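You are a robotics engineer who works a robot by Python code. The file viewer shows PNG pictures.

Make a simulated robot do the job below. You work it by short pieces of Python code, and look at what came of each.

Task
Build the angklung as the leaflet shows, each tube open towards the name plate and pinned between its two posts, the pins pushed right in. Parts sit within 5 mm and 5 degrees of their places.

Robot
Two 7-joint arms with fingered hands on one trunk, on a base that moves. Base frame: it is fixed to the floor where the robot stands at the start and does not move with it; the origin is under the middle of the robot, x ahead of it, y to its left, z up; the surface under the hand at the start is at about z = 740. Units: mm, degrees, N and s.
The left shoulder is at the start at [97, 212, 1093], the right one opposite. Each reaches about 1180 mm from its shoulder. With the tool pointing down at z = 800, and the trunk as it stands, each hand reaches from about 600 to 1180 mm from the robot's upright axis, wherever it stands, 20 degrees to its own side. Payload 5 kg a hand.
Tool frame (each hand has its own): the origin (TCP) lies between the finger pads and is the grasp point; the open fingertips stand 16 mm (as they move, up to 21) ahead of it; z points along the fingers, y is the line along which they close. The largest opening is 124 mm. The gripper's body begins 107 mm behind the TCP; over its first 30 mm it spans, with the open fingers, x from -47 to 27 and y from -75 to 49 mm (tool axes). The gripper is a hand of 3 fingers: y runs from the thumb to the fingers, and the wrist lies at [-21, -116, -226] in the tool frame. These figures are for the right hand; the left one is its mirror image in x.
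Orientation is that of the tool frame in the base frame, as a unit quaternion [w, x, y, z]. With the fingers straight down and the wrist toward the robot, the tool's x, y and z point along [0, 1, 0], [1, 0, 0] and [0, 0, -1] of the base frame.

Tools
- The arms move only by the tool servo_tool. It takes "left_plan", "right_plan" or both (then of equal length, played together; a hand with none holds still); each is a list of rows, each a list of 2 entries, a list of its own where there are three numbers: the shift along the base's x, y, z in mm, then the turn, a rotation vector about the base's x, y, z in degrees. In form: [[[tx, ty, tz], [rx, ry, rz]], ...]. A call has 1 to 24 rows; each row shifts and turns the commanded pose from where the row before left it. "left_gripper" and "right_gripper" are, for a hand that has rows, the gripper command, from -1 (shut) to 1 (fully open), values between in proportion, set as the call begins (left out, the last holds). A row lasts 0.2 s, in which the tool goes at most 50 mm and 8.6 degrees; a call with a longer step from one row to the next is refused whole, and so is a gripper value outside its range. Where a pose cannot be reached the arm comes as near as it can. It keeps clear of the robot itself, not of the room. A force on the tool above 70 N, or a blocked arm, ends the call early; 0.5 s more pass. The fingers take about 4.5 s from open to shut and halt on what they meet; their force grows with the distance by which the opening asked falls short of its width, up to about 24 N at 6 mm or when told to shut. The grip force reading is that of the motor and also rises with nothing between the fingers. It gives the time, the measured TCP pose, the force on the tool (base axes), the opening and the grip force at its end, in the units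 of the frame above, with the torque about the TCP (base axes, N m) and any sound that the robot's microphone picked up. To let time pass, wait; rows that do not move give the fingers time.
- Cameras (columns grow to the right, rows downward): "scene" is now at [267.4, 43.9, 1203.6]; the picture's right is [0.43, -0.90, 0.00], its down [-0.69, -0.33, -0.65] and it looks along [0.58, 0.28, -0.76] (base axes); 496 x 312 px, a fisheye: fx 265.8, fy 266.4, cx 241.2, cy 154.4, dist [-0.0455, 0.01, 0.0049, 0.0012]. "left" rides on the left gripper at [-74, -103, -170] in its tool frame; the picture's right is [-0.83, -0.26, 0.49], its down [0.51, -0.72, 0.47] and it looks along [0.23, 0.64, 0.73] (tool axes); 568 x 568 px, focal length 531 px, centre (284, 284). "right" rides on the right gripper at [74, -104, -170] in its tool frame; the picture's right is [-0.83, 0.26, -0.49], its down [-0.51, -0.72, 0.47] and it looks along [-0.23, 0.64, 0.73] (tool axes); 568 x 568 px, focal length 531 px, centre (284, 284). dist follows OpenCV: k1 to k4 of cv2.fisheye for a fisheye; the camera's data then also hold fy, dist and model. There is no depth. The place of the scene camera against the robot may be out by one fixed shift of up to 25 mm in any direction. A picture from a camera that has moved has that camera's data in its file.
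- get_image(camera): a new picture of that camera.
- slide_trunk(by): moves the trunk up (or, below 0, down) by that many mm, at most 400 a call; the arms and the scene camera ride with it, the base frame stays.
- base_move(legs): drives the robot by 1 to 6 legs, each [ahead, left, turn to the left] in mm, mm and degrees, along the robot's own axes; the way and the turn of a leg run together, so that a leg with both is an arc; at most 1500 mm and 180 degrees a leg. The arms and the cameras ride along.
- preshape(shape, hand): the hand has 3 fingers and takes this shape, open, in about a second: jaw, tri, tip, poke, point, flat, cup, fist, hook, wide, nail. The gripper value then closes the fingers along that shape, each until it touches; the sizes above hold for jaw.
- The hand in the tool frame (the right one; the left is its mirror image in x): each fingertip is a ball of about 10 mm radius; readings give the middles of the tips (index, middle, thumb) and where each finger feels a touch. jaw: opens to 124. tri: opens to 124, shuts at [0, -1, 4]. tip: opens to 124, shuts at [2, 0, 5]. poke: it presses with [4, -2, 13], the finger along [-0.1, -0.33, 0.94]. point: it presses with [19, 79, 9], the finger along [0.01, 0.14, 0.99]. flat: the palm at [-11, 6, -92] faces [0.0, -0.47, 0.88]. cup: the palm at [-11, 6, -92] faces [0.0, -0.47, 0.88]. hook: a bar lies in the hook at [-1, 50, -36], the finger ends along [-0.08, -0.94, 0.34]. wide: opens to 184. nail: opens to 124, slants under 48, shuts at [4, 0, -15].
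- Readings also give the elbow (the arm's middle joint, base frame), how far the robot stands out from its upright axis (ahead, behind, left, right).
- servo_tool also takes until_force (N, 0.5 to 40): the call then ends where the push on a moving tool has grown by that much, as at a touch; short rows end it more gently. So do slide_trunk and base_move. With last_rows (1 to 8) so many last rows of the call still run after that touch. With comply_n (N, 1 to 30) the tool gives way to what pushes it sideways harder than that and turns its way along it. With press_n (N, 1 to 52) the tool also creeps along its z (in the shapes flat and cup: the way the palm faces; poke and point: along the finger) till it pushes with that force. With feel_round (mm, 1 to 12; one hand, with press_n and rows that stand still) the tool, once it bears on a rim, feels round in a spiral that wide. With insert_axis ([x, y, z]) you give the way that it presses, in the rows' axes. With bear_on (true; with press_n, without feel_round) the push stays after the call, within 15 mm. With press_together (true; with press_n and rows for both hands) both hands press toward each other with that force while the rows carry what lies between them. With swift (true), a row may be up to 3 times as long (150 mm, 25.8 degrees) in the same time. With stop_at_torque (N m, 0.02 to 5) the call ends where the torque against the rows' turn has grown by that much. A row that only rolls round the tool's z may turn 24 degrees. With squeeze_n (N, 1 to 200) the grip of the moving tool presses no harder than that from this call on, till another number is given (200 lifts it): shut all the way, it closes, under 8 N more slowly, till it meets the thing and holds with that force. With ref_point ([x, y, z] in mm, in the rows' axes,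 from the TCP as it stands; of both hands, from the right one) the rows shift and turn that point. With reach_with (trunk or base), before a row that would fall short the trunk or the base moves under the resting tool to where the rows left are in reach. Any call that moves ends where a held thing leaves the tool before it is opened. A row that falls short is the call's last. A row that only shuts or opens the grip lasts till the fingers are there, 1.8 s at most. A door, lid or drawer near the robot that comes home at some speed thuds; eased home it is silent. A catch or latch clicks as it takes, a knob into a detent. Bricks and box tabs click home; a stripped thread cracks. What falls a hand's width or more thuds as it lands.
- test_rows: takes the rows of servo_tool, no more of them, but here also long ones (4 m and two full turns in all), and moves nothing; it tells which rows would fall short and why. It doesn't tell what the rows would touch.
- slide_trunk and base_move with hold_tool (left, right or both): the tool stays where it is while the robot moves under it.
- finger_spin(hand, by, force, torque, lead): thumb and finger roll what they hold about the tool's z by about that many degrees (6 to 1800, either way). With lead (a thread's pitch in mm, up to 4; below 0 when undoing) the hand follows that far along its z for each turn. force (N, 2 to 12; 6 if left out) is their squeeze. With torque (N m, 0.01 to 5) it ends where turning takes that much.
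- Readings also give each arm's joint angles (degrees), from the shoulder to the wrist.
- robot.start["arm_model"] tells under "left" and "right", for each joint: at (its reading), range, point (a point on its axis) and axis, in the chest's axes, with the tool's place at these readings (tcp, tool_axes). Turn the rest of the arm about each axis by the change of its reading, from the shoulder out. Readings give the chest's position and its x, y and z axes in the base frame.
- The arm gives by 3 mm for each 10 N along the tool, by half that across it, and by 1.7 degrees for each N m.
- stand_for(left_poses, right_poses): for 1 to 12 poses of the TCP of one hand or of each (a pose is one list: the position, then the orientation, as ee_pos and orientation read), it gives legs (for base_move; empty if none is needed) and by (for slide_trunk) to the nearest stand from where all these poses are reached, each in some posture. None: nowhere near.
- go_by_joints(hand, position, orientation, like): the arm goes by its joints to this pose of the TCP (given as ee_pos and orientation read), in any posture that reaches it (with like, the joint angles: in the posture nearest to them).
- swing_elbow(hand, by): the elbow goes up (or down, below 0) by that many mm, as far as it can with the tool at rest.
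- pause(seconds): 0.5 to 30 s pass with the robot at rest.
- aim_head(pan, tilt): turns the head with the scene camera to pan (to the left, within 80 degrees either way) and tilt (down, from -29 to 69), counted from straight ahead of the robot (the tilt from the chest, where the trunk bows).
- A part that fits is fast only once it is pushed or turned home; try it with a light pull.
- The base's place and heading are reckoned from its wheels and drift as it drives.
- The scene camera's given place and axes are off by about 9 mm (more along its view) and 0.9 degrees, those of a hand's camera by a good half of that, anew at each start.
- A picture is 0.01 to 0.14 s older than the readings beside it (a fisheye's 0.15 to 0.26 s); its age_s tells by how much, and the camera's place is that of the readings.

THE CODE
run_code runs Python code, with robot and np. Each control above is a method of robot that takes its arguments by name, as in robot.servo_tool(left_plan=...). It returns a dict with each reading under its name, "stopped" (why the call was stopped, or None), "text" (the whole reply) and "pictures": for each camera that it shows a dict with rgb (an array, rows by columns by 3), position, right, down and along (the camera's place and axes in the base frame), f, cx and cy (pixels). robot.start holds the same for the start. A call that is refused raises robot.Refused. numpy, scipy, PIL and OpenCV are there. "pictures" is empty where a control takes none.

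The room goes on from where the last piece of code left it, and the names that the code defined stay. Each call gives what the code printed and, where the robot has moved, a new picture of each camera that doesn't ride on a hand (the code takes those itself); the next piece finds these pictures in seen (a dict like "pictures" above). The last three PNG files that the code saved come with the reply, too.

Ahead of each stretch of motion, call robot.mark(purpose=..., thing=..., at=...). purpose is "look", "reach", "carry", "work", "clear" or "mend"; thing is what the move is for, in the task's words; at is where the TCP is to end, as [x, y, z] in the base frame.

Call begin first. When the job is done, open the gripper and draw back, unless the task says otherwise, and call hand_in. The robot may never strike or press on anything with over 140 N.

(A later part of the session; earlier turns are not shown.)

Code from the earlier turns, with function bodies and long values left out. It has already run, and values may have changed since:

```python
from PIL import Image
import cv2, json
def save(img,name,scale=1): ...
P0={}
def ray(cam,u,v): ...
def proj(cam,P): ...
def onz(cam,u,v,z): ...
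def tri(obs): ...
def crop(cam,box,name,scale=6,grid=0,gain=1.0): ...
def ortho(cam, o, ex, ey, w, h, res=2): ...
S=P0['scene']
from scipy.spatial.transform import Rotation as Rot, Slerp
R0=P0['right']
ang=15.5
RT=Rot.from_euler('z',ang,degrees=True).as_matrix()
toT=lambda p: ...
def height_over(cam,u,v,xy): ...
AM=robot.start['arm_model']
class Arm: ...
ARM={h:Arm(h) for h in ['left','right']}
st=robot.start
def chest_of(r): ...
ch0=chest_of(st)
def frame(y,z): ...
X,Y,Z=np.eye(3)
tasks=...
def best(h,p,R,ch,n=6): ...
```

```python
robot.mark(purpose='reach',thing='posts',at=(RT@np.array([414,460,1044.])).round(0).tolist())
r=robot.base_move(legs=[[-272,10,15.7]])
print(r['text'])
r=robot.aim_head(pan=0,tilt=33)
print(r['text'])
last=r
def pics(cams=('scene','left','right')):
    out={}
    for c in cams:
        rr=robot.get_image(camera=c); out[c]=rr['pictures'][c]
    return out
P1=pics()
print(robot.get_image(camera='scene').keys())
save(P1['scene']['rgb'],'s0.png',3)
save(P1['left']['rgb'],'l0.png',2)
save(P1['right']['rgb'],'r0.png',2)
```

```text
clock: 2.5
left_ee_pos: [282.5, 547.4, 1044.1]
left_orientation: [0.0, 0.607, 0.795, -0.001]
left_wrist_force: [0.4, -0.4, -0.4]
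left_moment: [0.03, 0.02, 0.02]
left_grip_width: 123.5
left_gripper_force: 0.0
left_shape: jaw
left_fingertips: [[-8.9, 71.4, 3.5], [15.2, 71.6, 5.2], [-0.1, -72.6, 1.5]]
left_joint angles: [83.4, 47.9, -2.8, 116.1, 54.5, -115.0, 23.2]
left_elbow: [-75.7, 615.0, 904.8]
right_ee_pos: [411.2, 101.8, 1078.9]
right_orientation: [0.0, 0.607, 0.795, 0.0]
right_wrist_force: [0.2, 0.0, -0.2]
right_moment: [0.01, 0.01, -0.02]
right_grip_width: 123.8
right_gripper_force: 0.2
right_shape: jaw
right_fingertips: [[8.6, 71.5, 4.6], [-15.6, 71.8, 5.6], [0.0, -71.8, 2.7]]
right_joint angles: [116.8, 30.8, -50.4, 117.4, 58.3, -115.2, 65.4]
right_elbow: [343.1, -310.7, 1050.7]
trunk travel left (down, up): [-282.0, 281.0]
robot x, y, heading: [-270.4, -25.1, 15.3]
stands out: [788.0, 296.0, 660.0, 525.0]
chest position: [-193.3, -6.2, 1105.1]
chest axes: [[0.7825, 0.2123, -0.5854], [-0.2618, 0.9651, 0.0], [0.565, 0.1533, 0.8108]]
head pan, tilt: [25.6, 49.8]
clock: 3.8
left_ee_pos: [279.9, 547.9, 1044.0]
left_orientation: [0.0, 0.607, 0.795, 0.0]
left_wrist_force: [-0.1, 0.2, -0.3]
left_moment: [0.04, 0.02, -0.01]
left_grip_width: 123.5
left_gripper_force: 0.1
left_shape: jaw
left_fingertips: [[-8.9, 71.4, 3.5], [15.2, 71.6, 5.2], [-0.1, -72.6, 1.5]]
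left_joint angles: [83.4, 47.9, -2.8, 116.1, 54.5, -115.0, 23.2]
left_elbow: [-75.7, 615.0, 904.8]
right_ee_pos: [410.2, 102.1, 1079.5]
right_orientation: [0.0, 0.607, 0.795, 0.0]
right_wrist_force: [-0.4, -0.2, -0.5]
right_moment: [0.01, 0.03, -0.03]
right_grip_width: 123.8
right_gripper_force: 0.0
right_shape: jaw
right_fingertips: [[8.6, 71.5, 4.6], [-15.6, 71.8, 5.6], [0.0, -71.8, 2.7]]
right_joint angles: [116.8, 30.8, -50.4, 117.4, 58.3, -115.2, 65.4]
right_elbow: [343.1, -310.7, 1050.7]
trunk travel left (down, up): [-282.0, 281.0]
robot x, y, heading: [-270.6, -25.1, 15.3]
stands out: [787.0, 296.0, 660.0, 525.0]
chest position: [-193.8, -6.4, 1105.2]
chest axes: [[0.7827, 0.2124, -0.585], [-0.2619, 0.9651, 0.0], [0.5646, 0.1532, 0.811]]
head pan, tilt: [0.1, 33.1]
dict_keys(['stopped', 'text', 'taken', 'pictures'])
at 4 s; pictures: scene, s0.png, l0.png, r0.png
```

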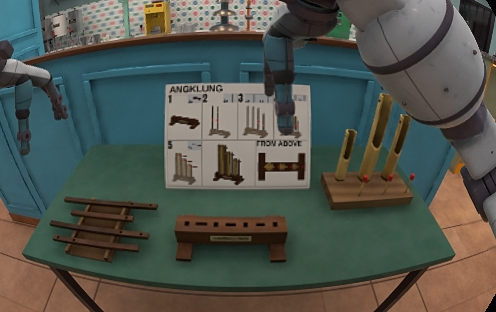

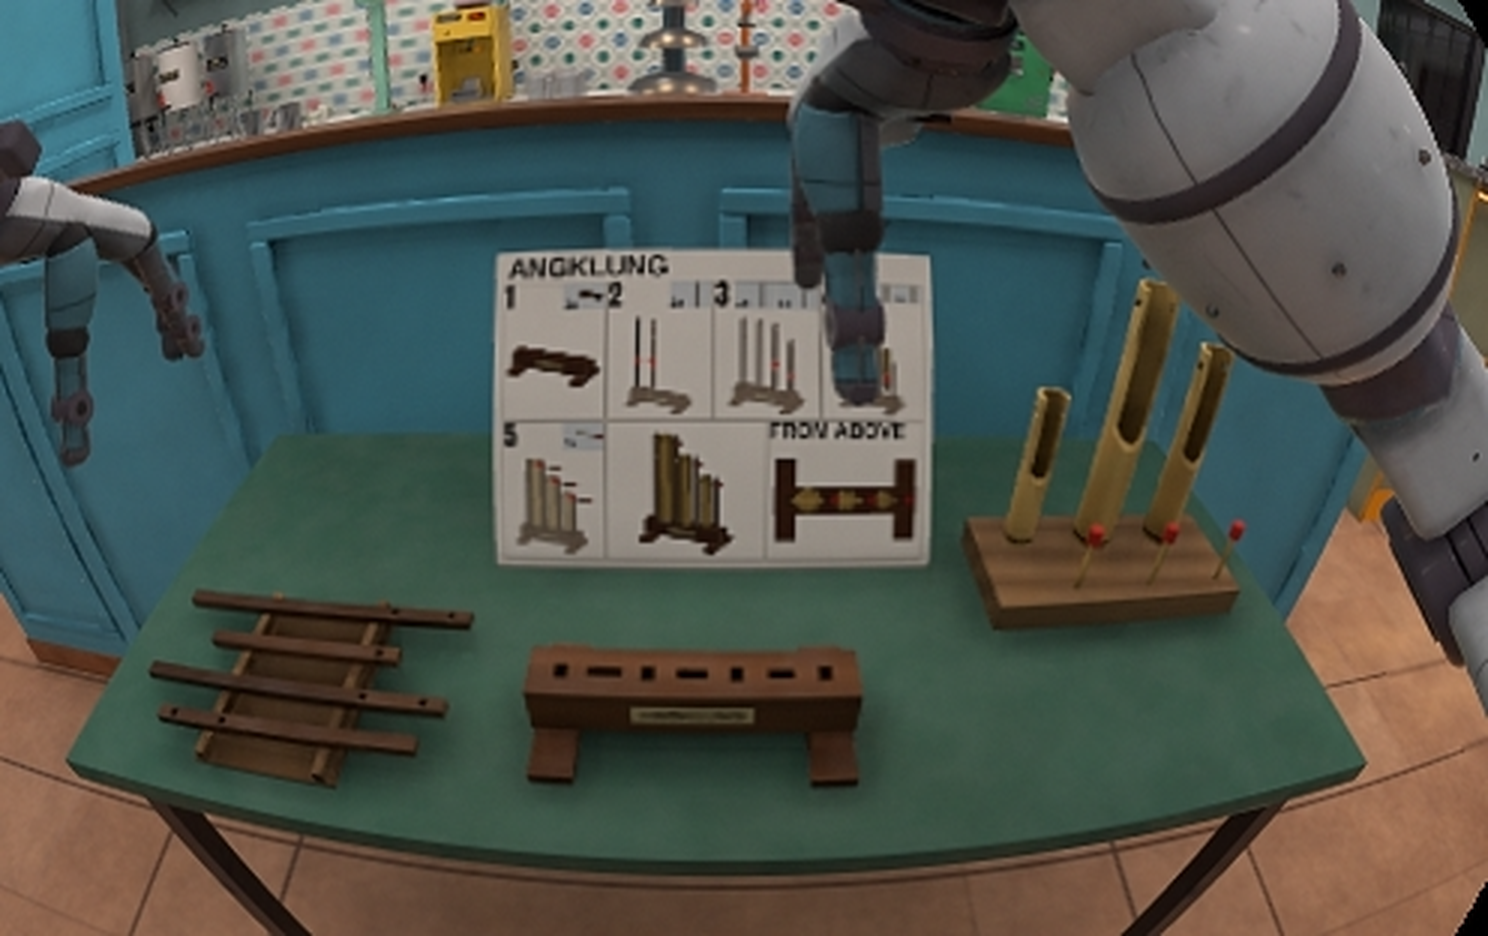

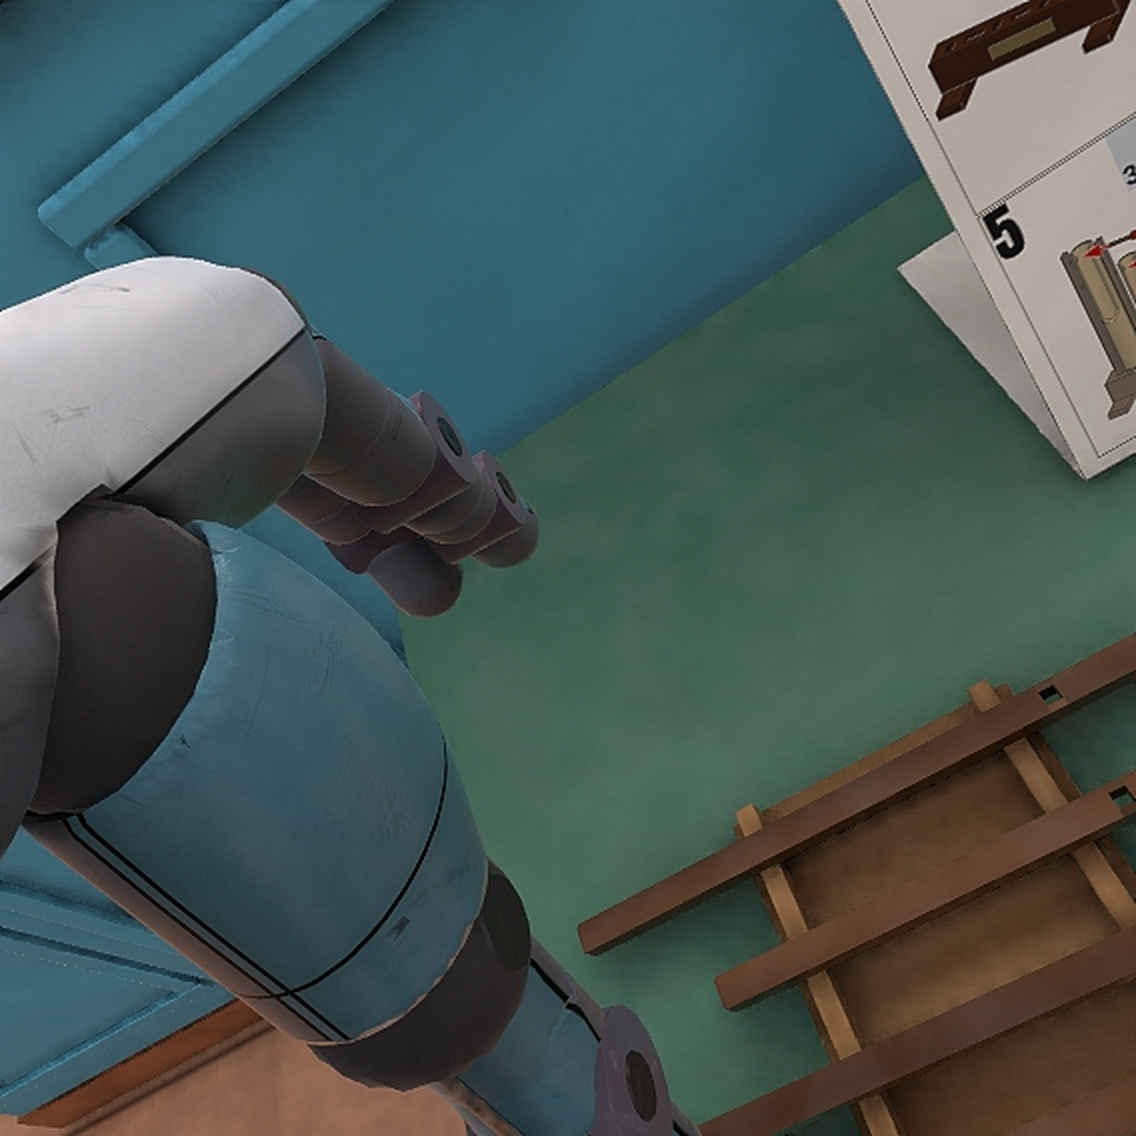

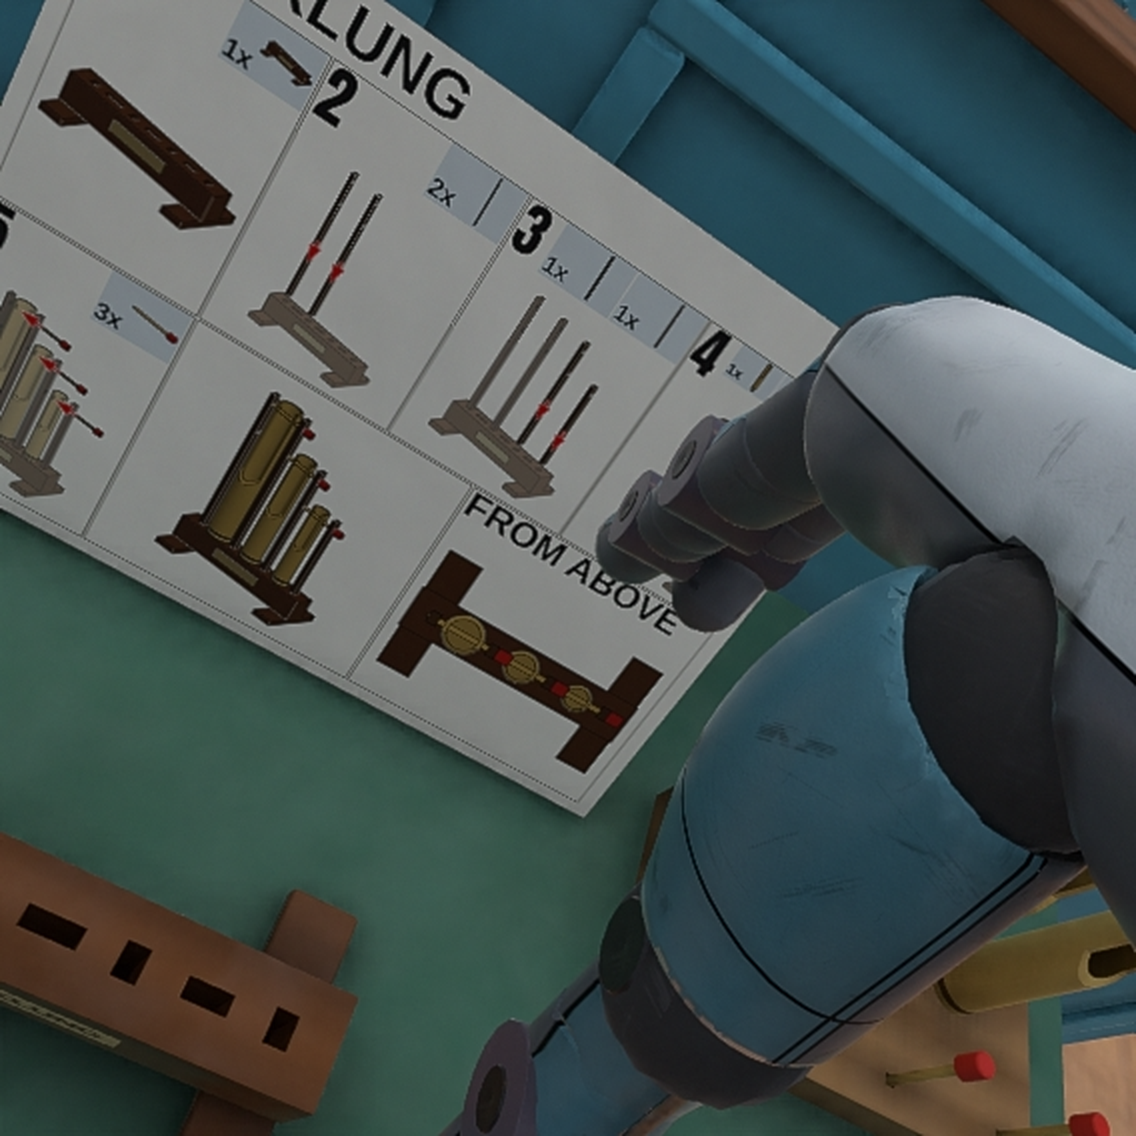

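```python
for c in P1: print(c,{k:v for k,v in P1[c].items() if k!='rgb'})
toB=lambda p: RT@np.asarray(p,float)
d=np.array([159,0,257.]);d/=np.linalg.norm(d)
im=ortho(P1['right'],toB([600,270,740]+d*300),toB([0,-1,0]),toB(-d),440,310,3.3)
save(np.clip(im*1.9,0,255),'a.png')
crop(P1['scene'],(40,185,170,270),'b.png',10,10,1.5)
crop(P1['scene'],(165,200,300,270),'c.png',10,10,1.5)
```

```text
scene {'position': array([  14.8,   50.4, 1236.1]), 'right': array([ 0.26, -0.96,  0.  ]), 'down': array([-0.53, -0.14, -0.84]), 'along': array([ 0.81,  0.22, -0.55]), 'f': 265.8, 'cx': 241.2, 'cy': 154.4, 'fy': 266.4, 'dist': array([-0.05,  0.01,  0.  ,  0.  ]), 'model': 'fisheye', 'age_s': 0.191}
left {'position': array([ 200.1,  449.8, 1215.3]), 'right': array([-0.04, -0.87, -0.49]), 'down': array([-0.83,  0.3 , -0.47]), 'along': array([ 0.56,  0.39, -0.73]), 'f': 531.4, 'cx': 284.0, 'cy': 284.0, 'age_s': 0.033}
right {'position': array([ 291.9,  146.3, 1249.4]), 'right': array([ 0.47, -0.73,  0.49]), 'down': array([-0.56, -0.68, -0.47]), 'along': array([ 0.68, -0.06, -0.73]), 'f': 531.4, 'cx': 284.0, 'cy': 284.0, 'age_s': 0.033}
at 4 s; pictures: a.png, b.png, c.png
```

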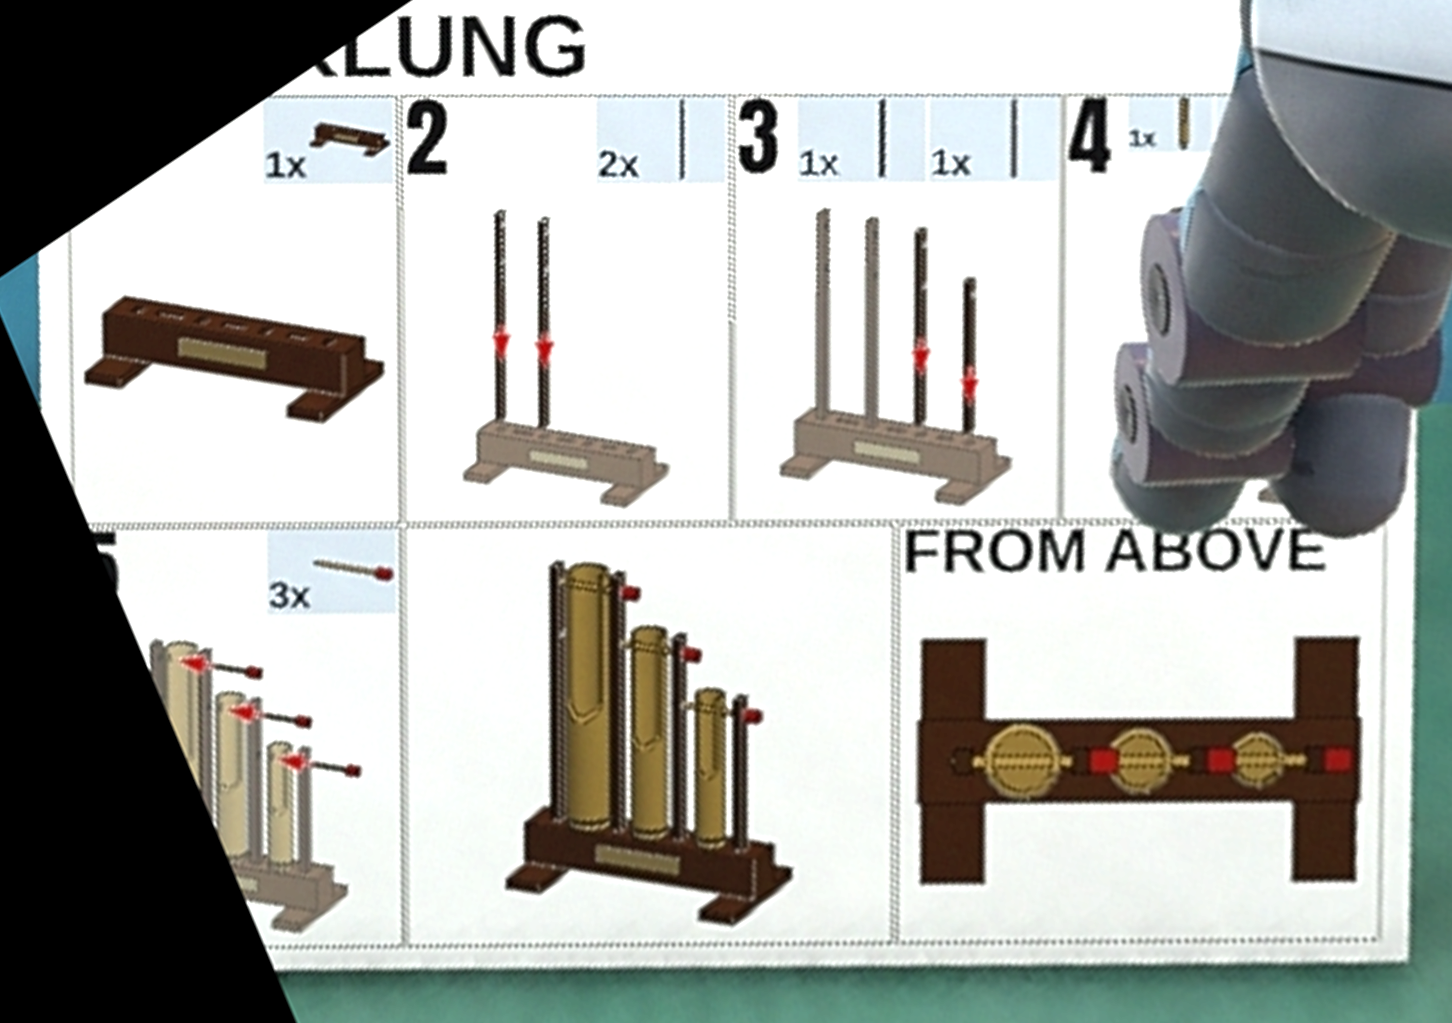

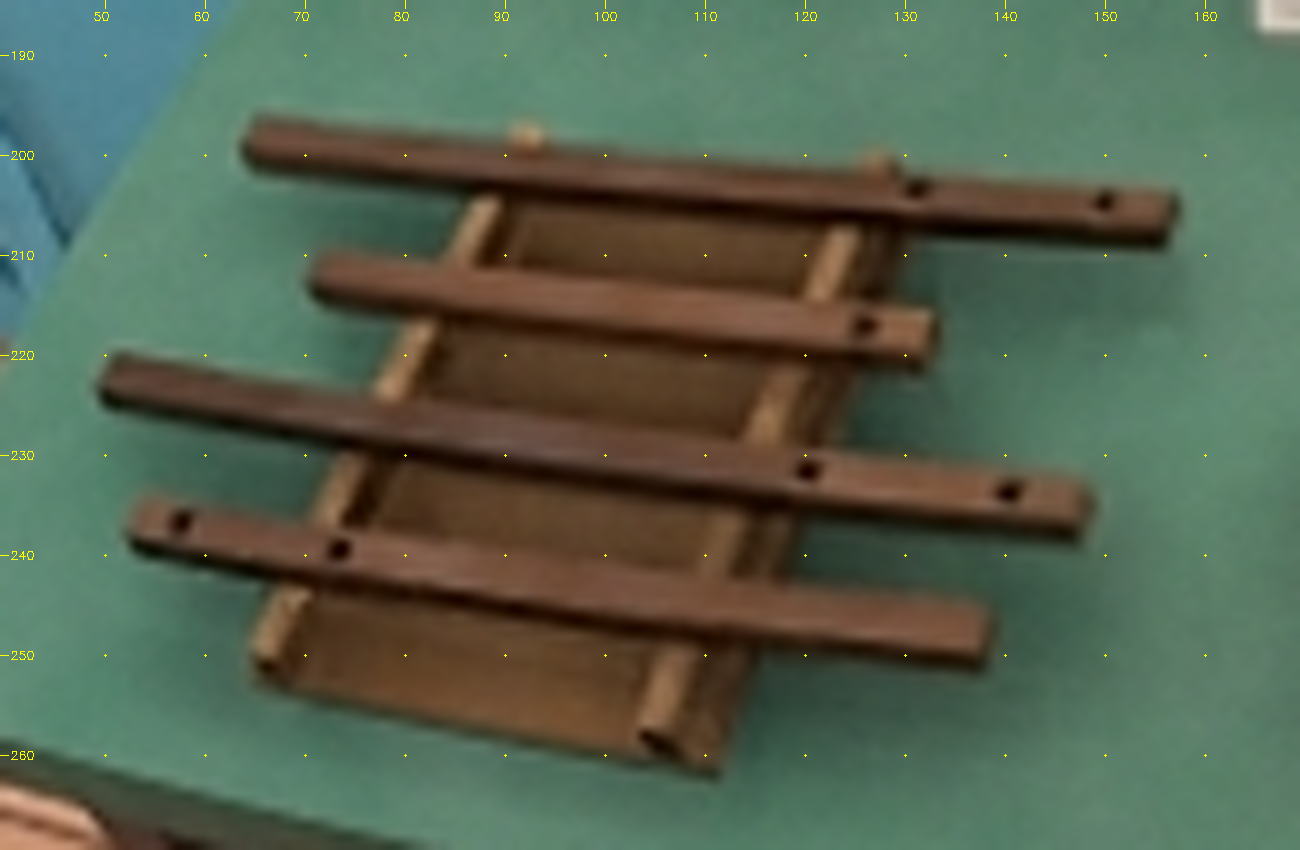

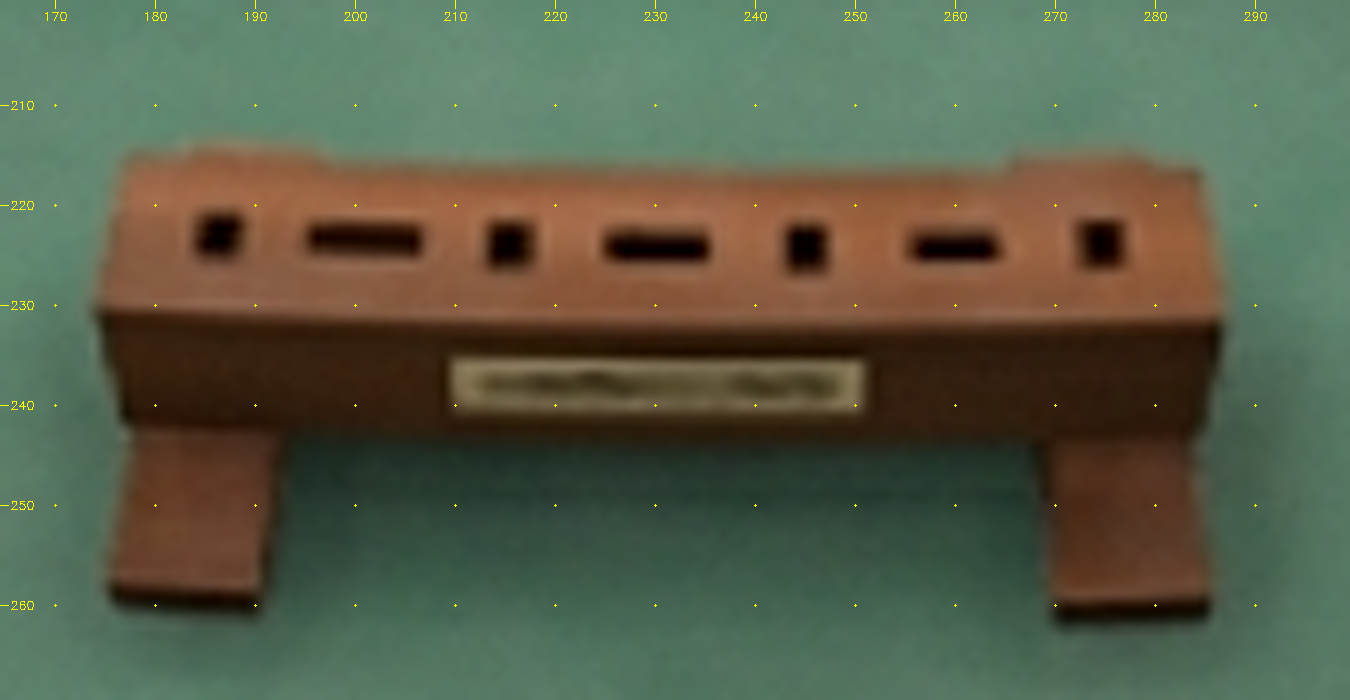

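```python
def camT(c,name,tag):
    d=dict(c)
    for k in ['position','right','down','along']: d[k]=toT(c[k])
    Rm=Rot.from_matrix(np.array([d['right'],d['down'],d['along']]).T).as_matrix()
    d['right'],d['down'],d['along']=Rm.T
    d['name']=name; d['tag']=tag
    return d
C={}
for c in P0: C[c[0]+'0']=camT(P0[c],c,c[0]+'0'); C[c[0]+'1']=camT(P1[c],c,c[0]+'1')
crop(C['l1'],(280,300,568,568),'a.png',5,20,1.6)
crop(C['r1'],(0,380,310,568),'b.png',5,20,1.6)
crop(C['s1'],(315,85,425,215),'c.png',9,10,1.4)
```

```text
at 4 s; pictures: a.png, b.png, c.png
```

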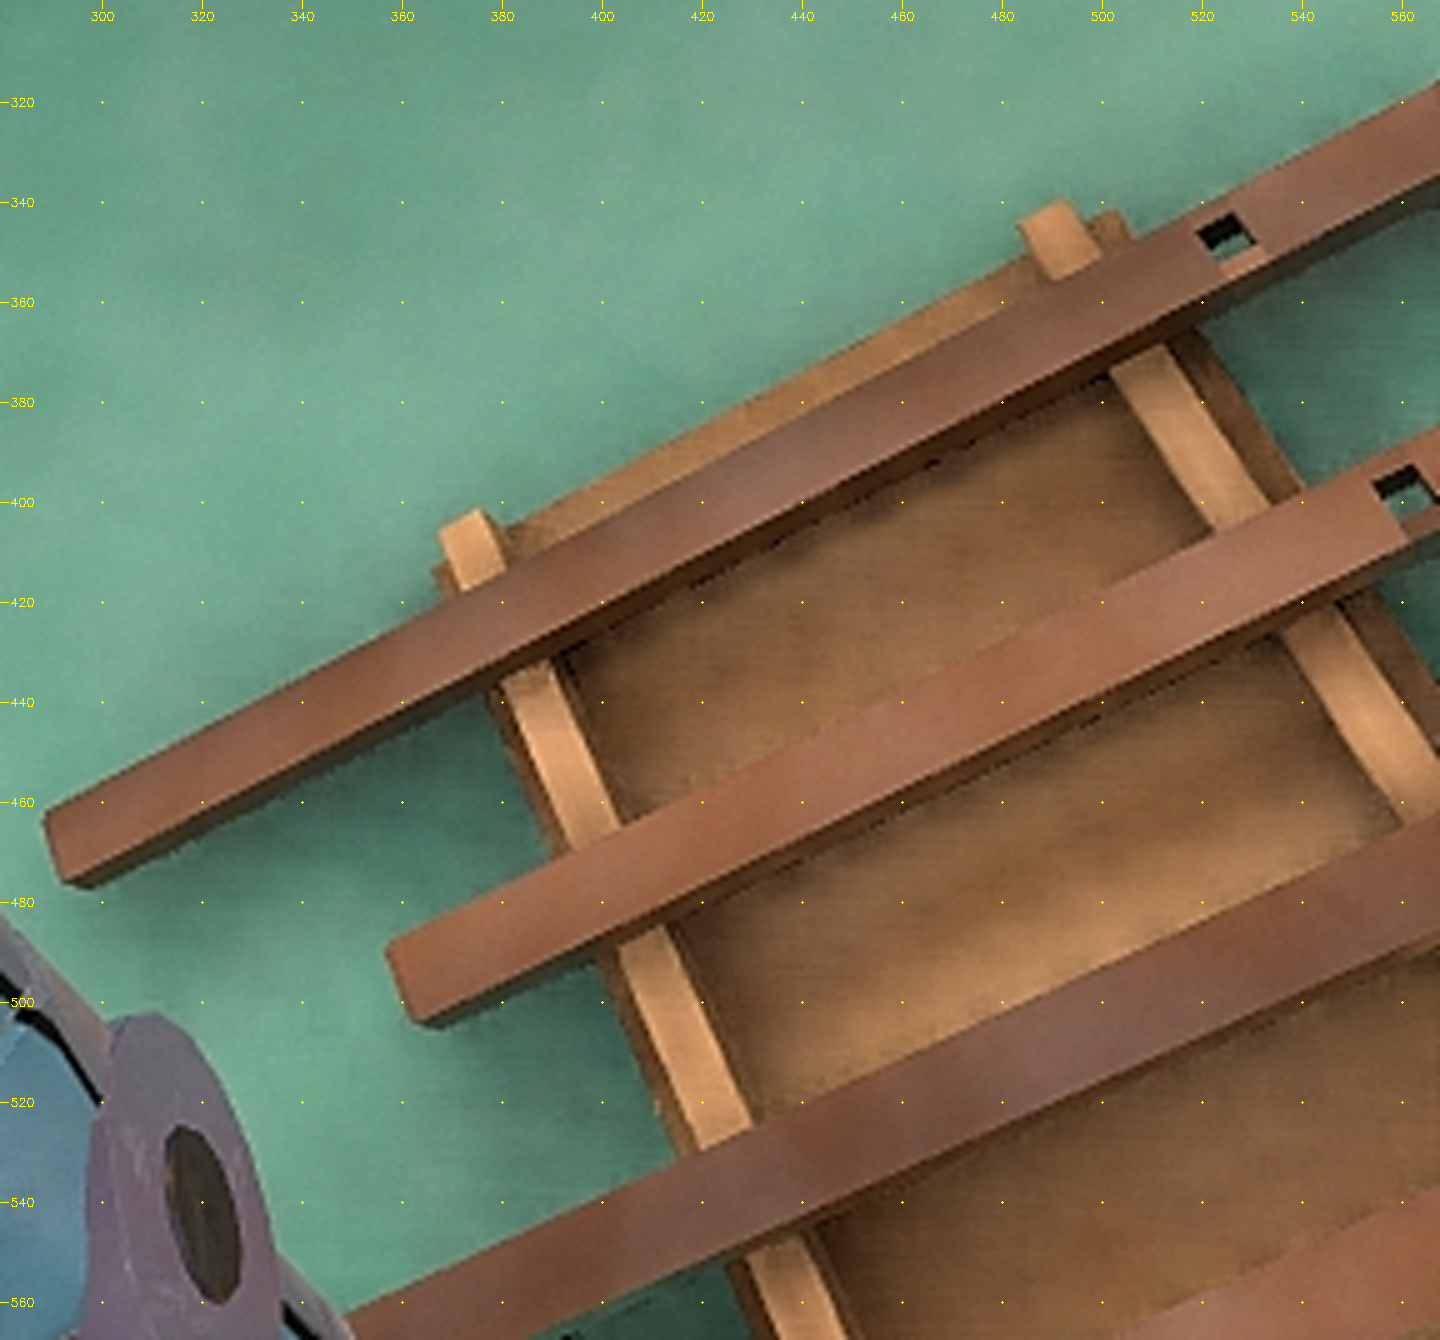

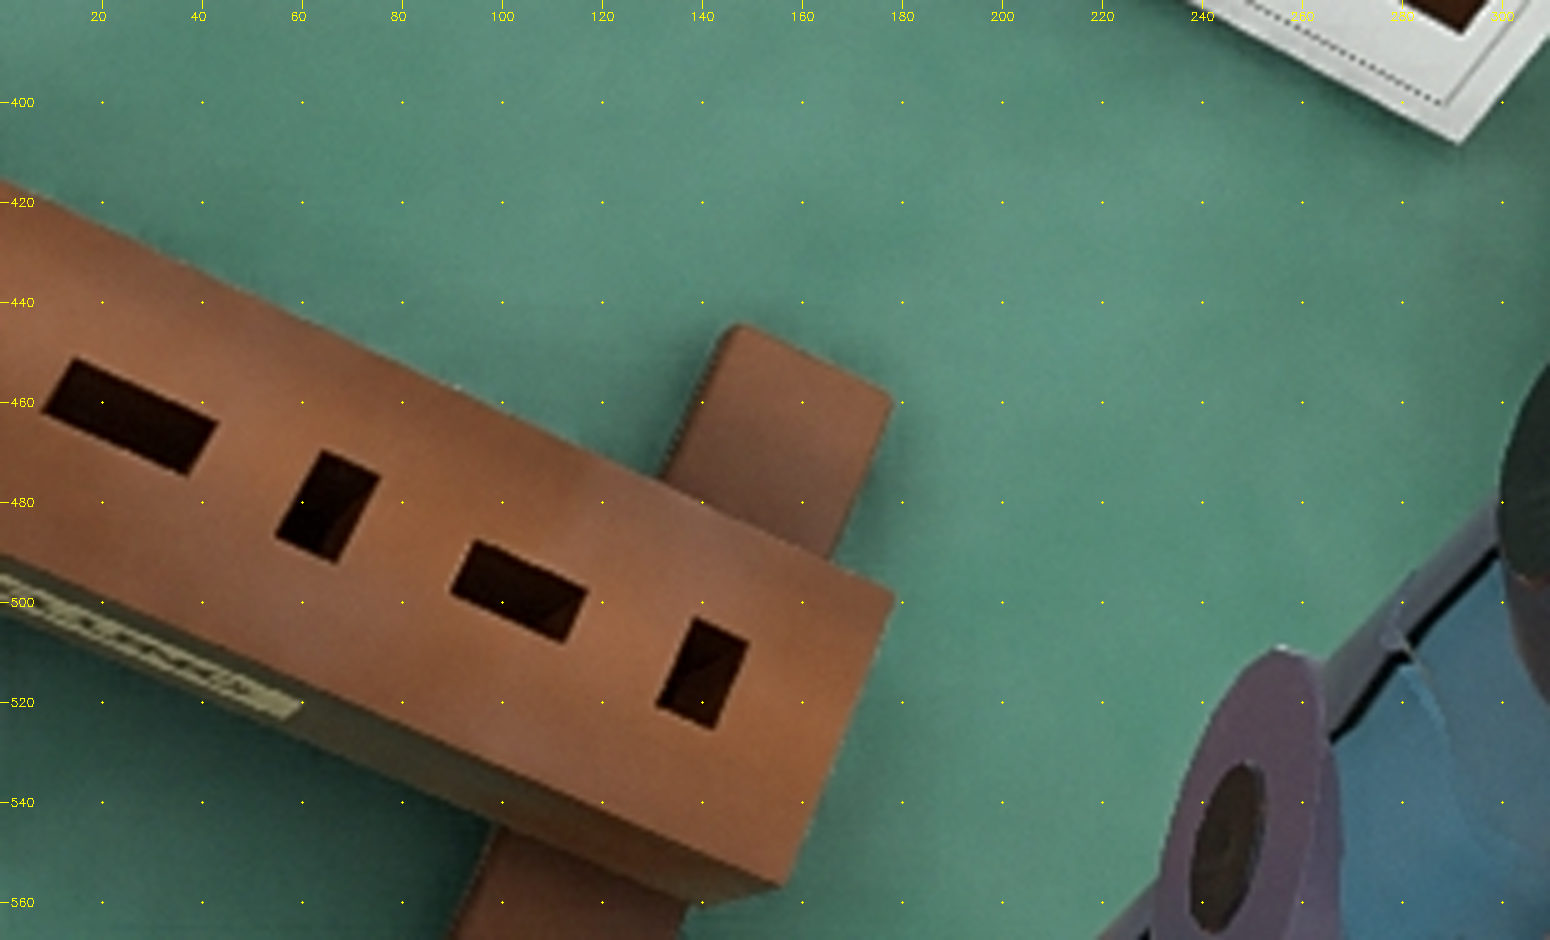

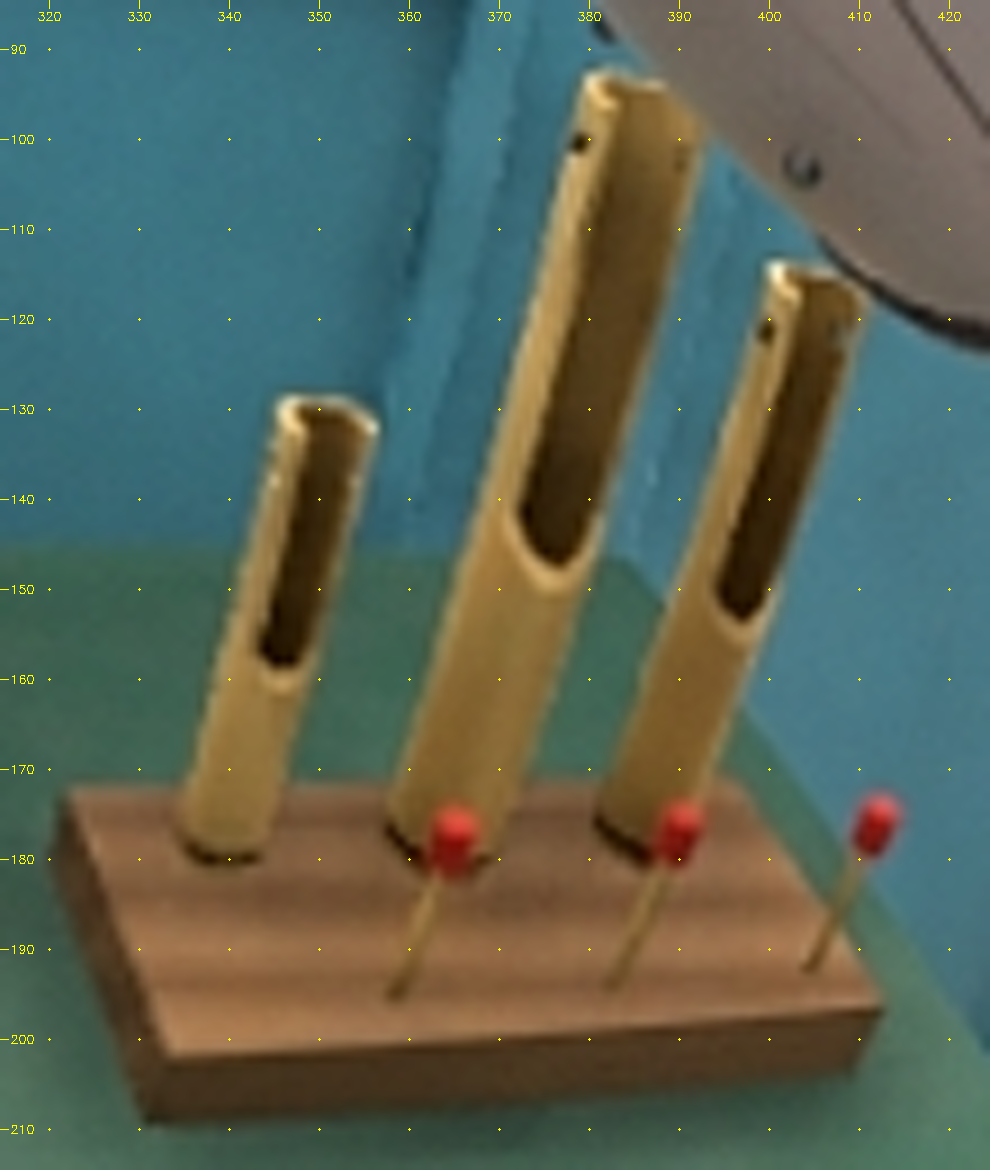

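```python
def q2R(q): return Rot.from_quat([q[1],q[2],q[3],q[0]]).as_matrix()
def R2q(R):
    q=Rot.from_matrix(R).as_quat(); return [q[3],q[0],q[1],q[2]]
def pose(r,h): return toT(r[h+'_ee_pos']), RT.T@q2R(r[h+'_orientation'])
def camR(c): return np.array([c['right'],c['down'],c['along']]).T
MOUNT={}
for h in ['left','right']:
    ms=[]
    for r_,c in [(robot.start,C[h[0]+'0']),(last,C[h[0]+'1'])]:
        p,R=pose(r_,h); t=R.T@(c['position']-p); Rm=R.T@camR(c); ms.append((t,Rm))
        print(h,t,Rot.from_matrix(Rm).as_rotvec(degrees=True))
    MOUNT[h]=((ms[0][0]+ms[1][0])/2,Rot.from_matrix([m[1] for m in ms]).mean().as_matrix())
def toolpose(c):
    t,Rm=MOUNT[c['name']]; R=camR(c)@Rm.T; return c['position']-R@t,R
def view(cam,box,name,scale=5,grid=20,gain=1.5,segs=(),balls=(),pts=(),gamma=1.0,ret=False):
    img=np.asarray(cam['rgb']).astype(float)
    x0,y0,x1,y1=[int(b) for b in box]; x0=max(x0,0);y0=max(y0,0);x1=min(x1,img.shape[1]);y1=min(y1,img.shape[0])
    im=np.clip(255*(img[y0:y1,x0:x1]*gain/255)**gamma,0,255).astype(np.uint8)
    im=cv2.resize(im,None,fx=scale,fy=scale,interpolation=cv2.INTER_CUBIC)
    f=lambda uv:(int(round((uv[0]-x0+0.5)*scale-0.5)),int(round((uv[1]-y0+0.5)*scale-0.5)))
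    if grid:
        for x in range((x0//grid+1)*grid,x1,grid):
            Xx=f((x,0))[0]; cv2.line(im,(Xx,0),(Xx,8),(255,255,0),1); cv2.putText(im,str(x),(Xx-12,20),0,0.4,(255,255,0),1)
            for y in range((y0//grid+1)*grid,y1,grid): cv2.circle(im,f((x,y)),1,(255,255,0),-1)
        for y in range((y0//grid+1)*grid,y1,grid):
            Yy=f((0,y))[1]; cv2.line(im,(0,Yy),(8,Yy),(255,255,0),1); cv2.putText(im,str(y),(10,Yy+4),0,0.4,(255,255,0),1)
    for a,b in segs:
        L=np.linspace(a,b,16); L=L[(L-cam['position'])@cam['along']>10]
        if len(L)>1: cv2.polylines(im,[np.array([f(u) for u in proj(cam,L)],np.int32)],False,(0,255,255),1)
    for c_,r_ in balls:
        d=c_-cam['position']; e=np.cross(d,[0.3,0.2,1]); e/=np.linalg.norm(e); e2=np.cross(d,e); e2/=np.linalg.norm(e2)
        a=np.linspace(0,2*np.pi,40)[:,None]
        cv2.polylines(im,[np.array([f(u) for u in proj(cam,c_+r_*(np.cos(a)*e+np.sin(a)*e2))],np.int32)],False,(255,0,255),1)
    for p in pts: cv2.drawMarker(im,f(proj(cam,p)),(255,0,0),cv2.MARKER_CROSS,9,1)
    if ret: return im
    Image.fromarray(im).save(name)
def hcat(ims,name):
    H=max(i.shape[0] for i in ims)
    Image.fromarray(np.hstack([np.pad(i,((0,H-i.shape[0]),(0,4),(0,0))) for i in ims])).save(name)
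def tips(r,h):
    p,R=pose(r,h); return [(p+R@np.array(t),10) for t in r[h+'_fingertips']]
hcat([view(C['l1'],(160,210,290,330),'',6,10,2.2,balls=tips(last,'left'),ret=True),view(C['r1'],(280,210,410,330),'',6,10,2.2,balls=tips(last,'right'),ret=True)],'a.png')
hcat([view(C['s1'],(0,70,80,170),'',9,10,2,balls=tips(last,'left'),ret=True),view(C['s1'],(245,50,315,150),'',9,10,2,balls=tips(last,'right'),ret=True)],'b.png')
hcat([view(C['s0'],(130,0,210,60),'',9,10,2,balls=tips(robot.start,'left'),ret=True),view(C['s0'],(390,0,460,90),'',9,10,2,balls=tips(robot.start,'right'),ret=True)],'c.png')
```

```text
left [ -73.06 -102.76 -171.85] [ -31.48  -48.67 -144.35]
left [ -73.61 -102.83 -171.3 ] [ -31.7   -48.72 -144.06]
right [  73.56 -103.44 -171.06] [-31.73  48.97 144.21]
right [  73.8  -102.48 -169.9 ] [-31.88  48.78 144.26]
at 4 s; pictures: a.png, b.png, c.png
```

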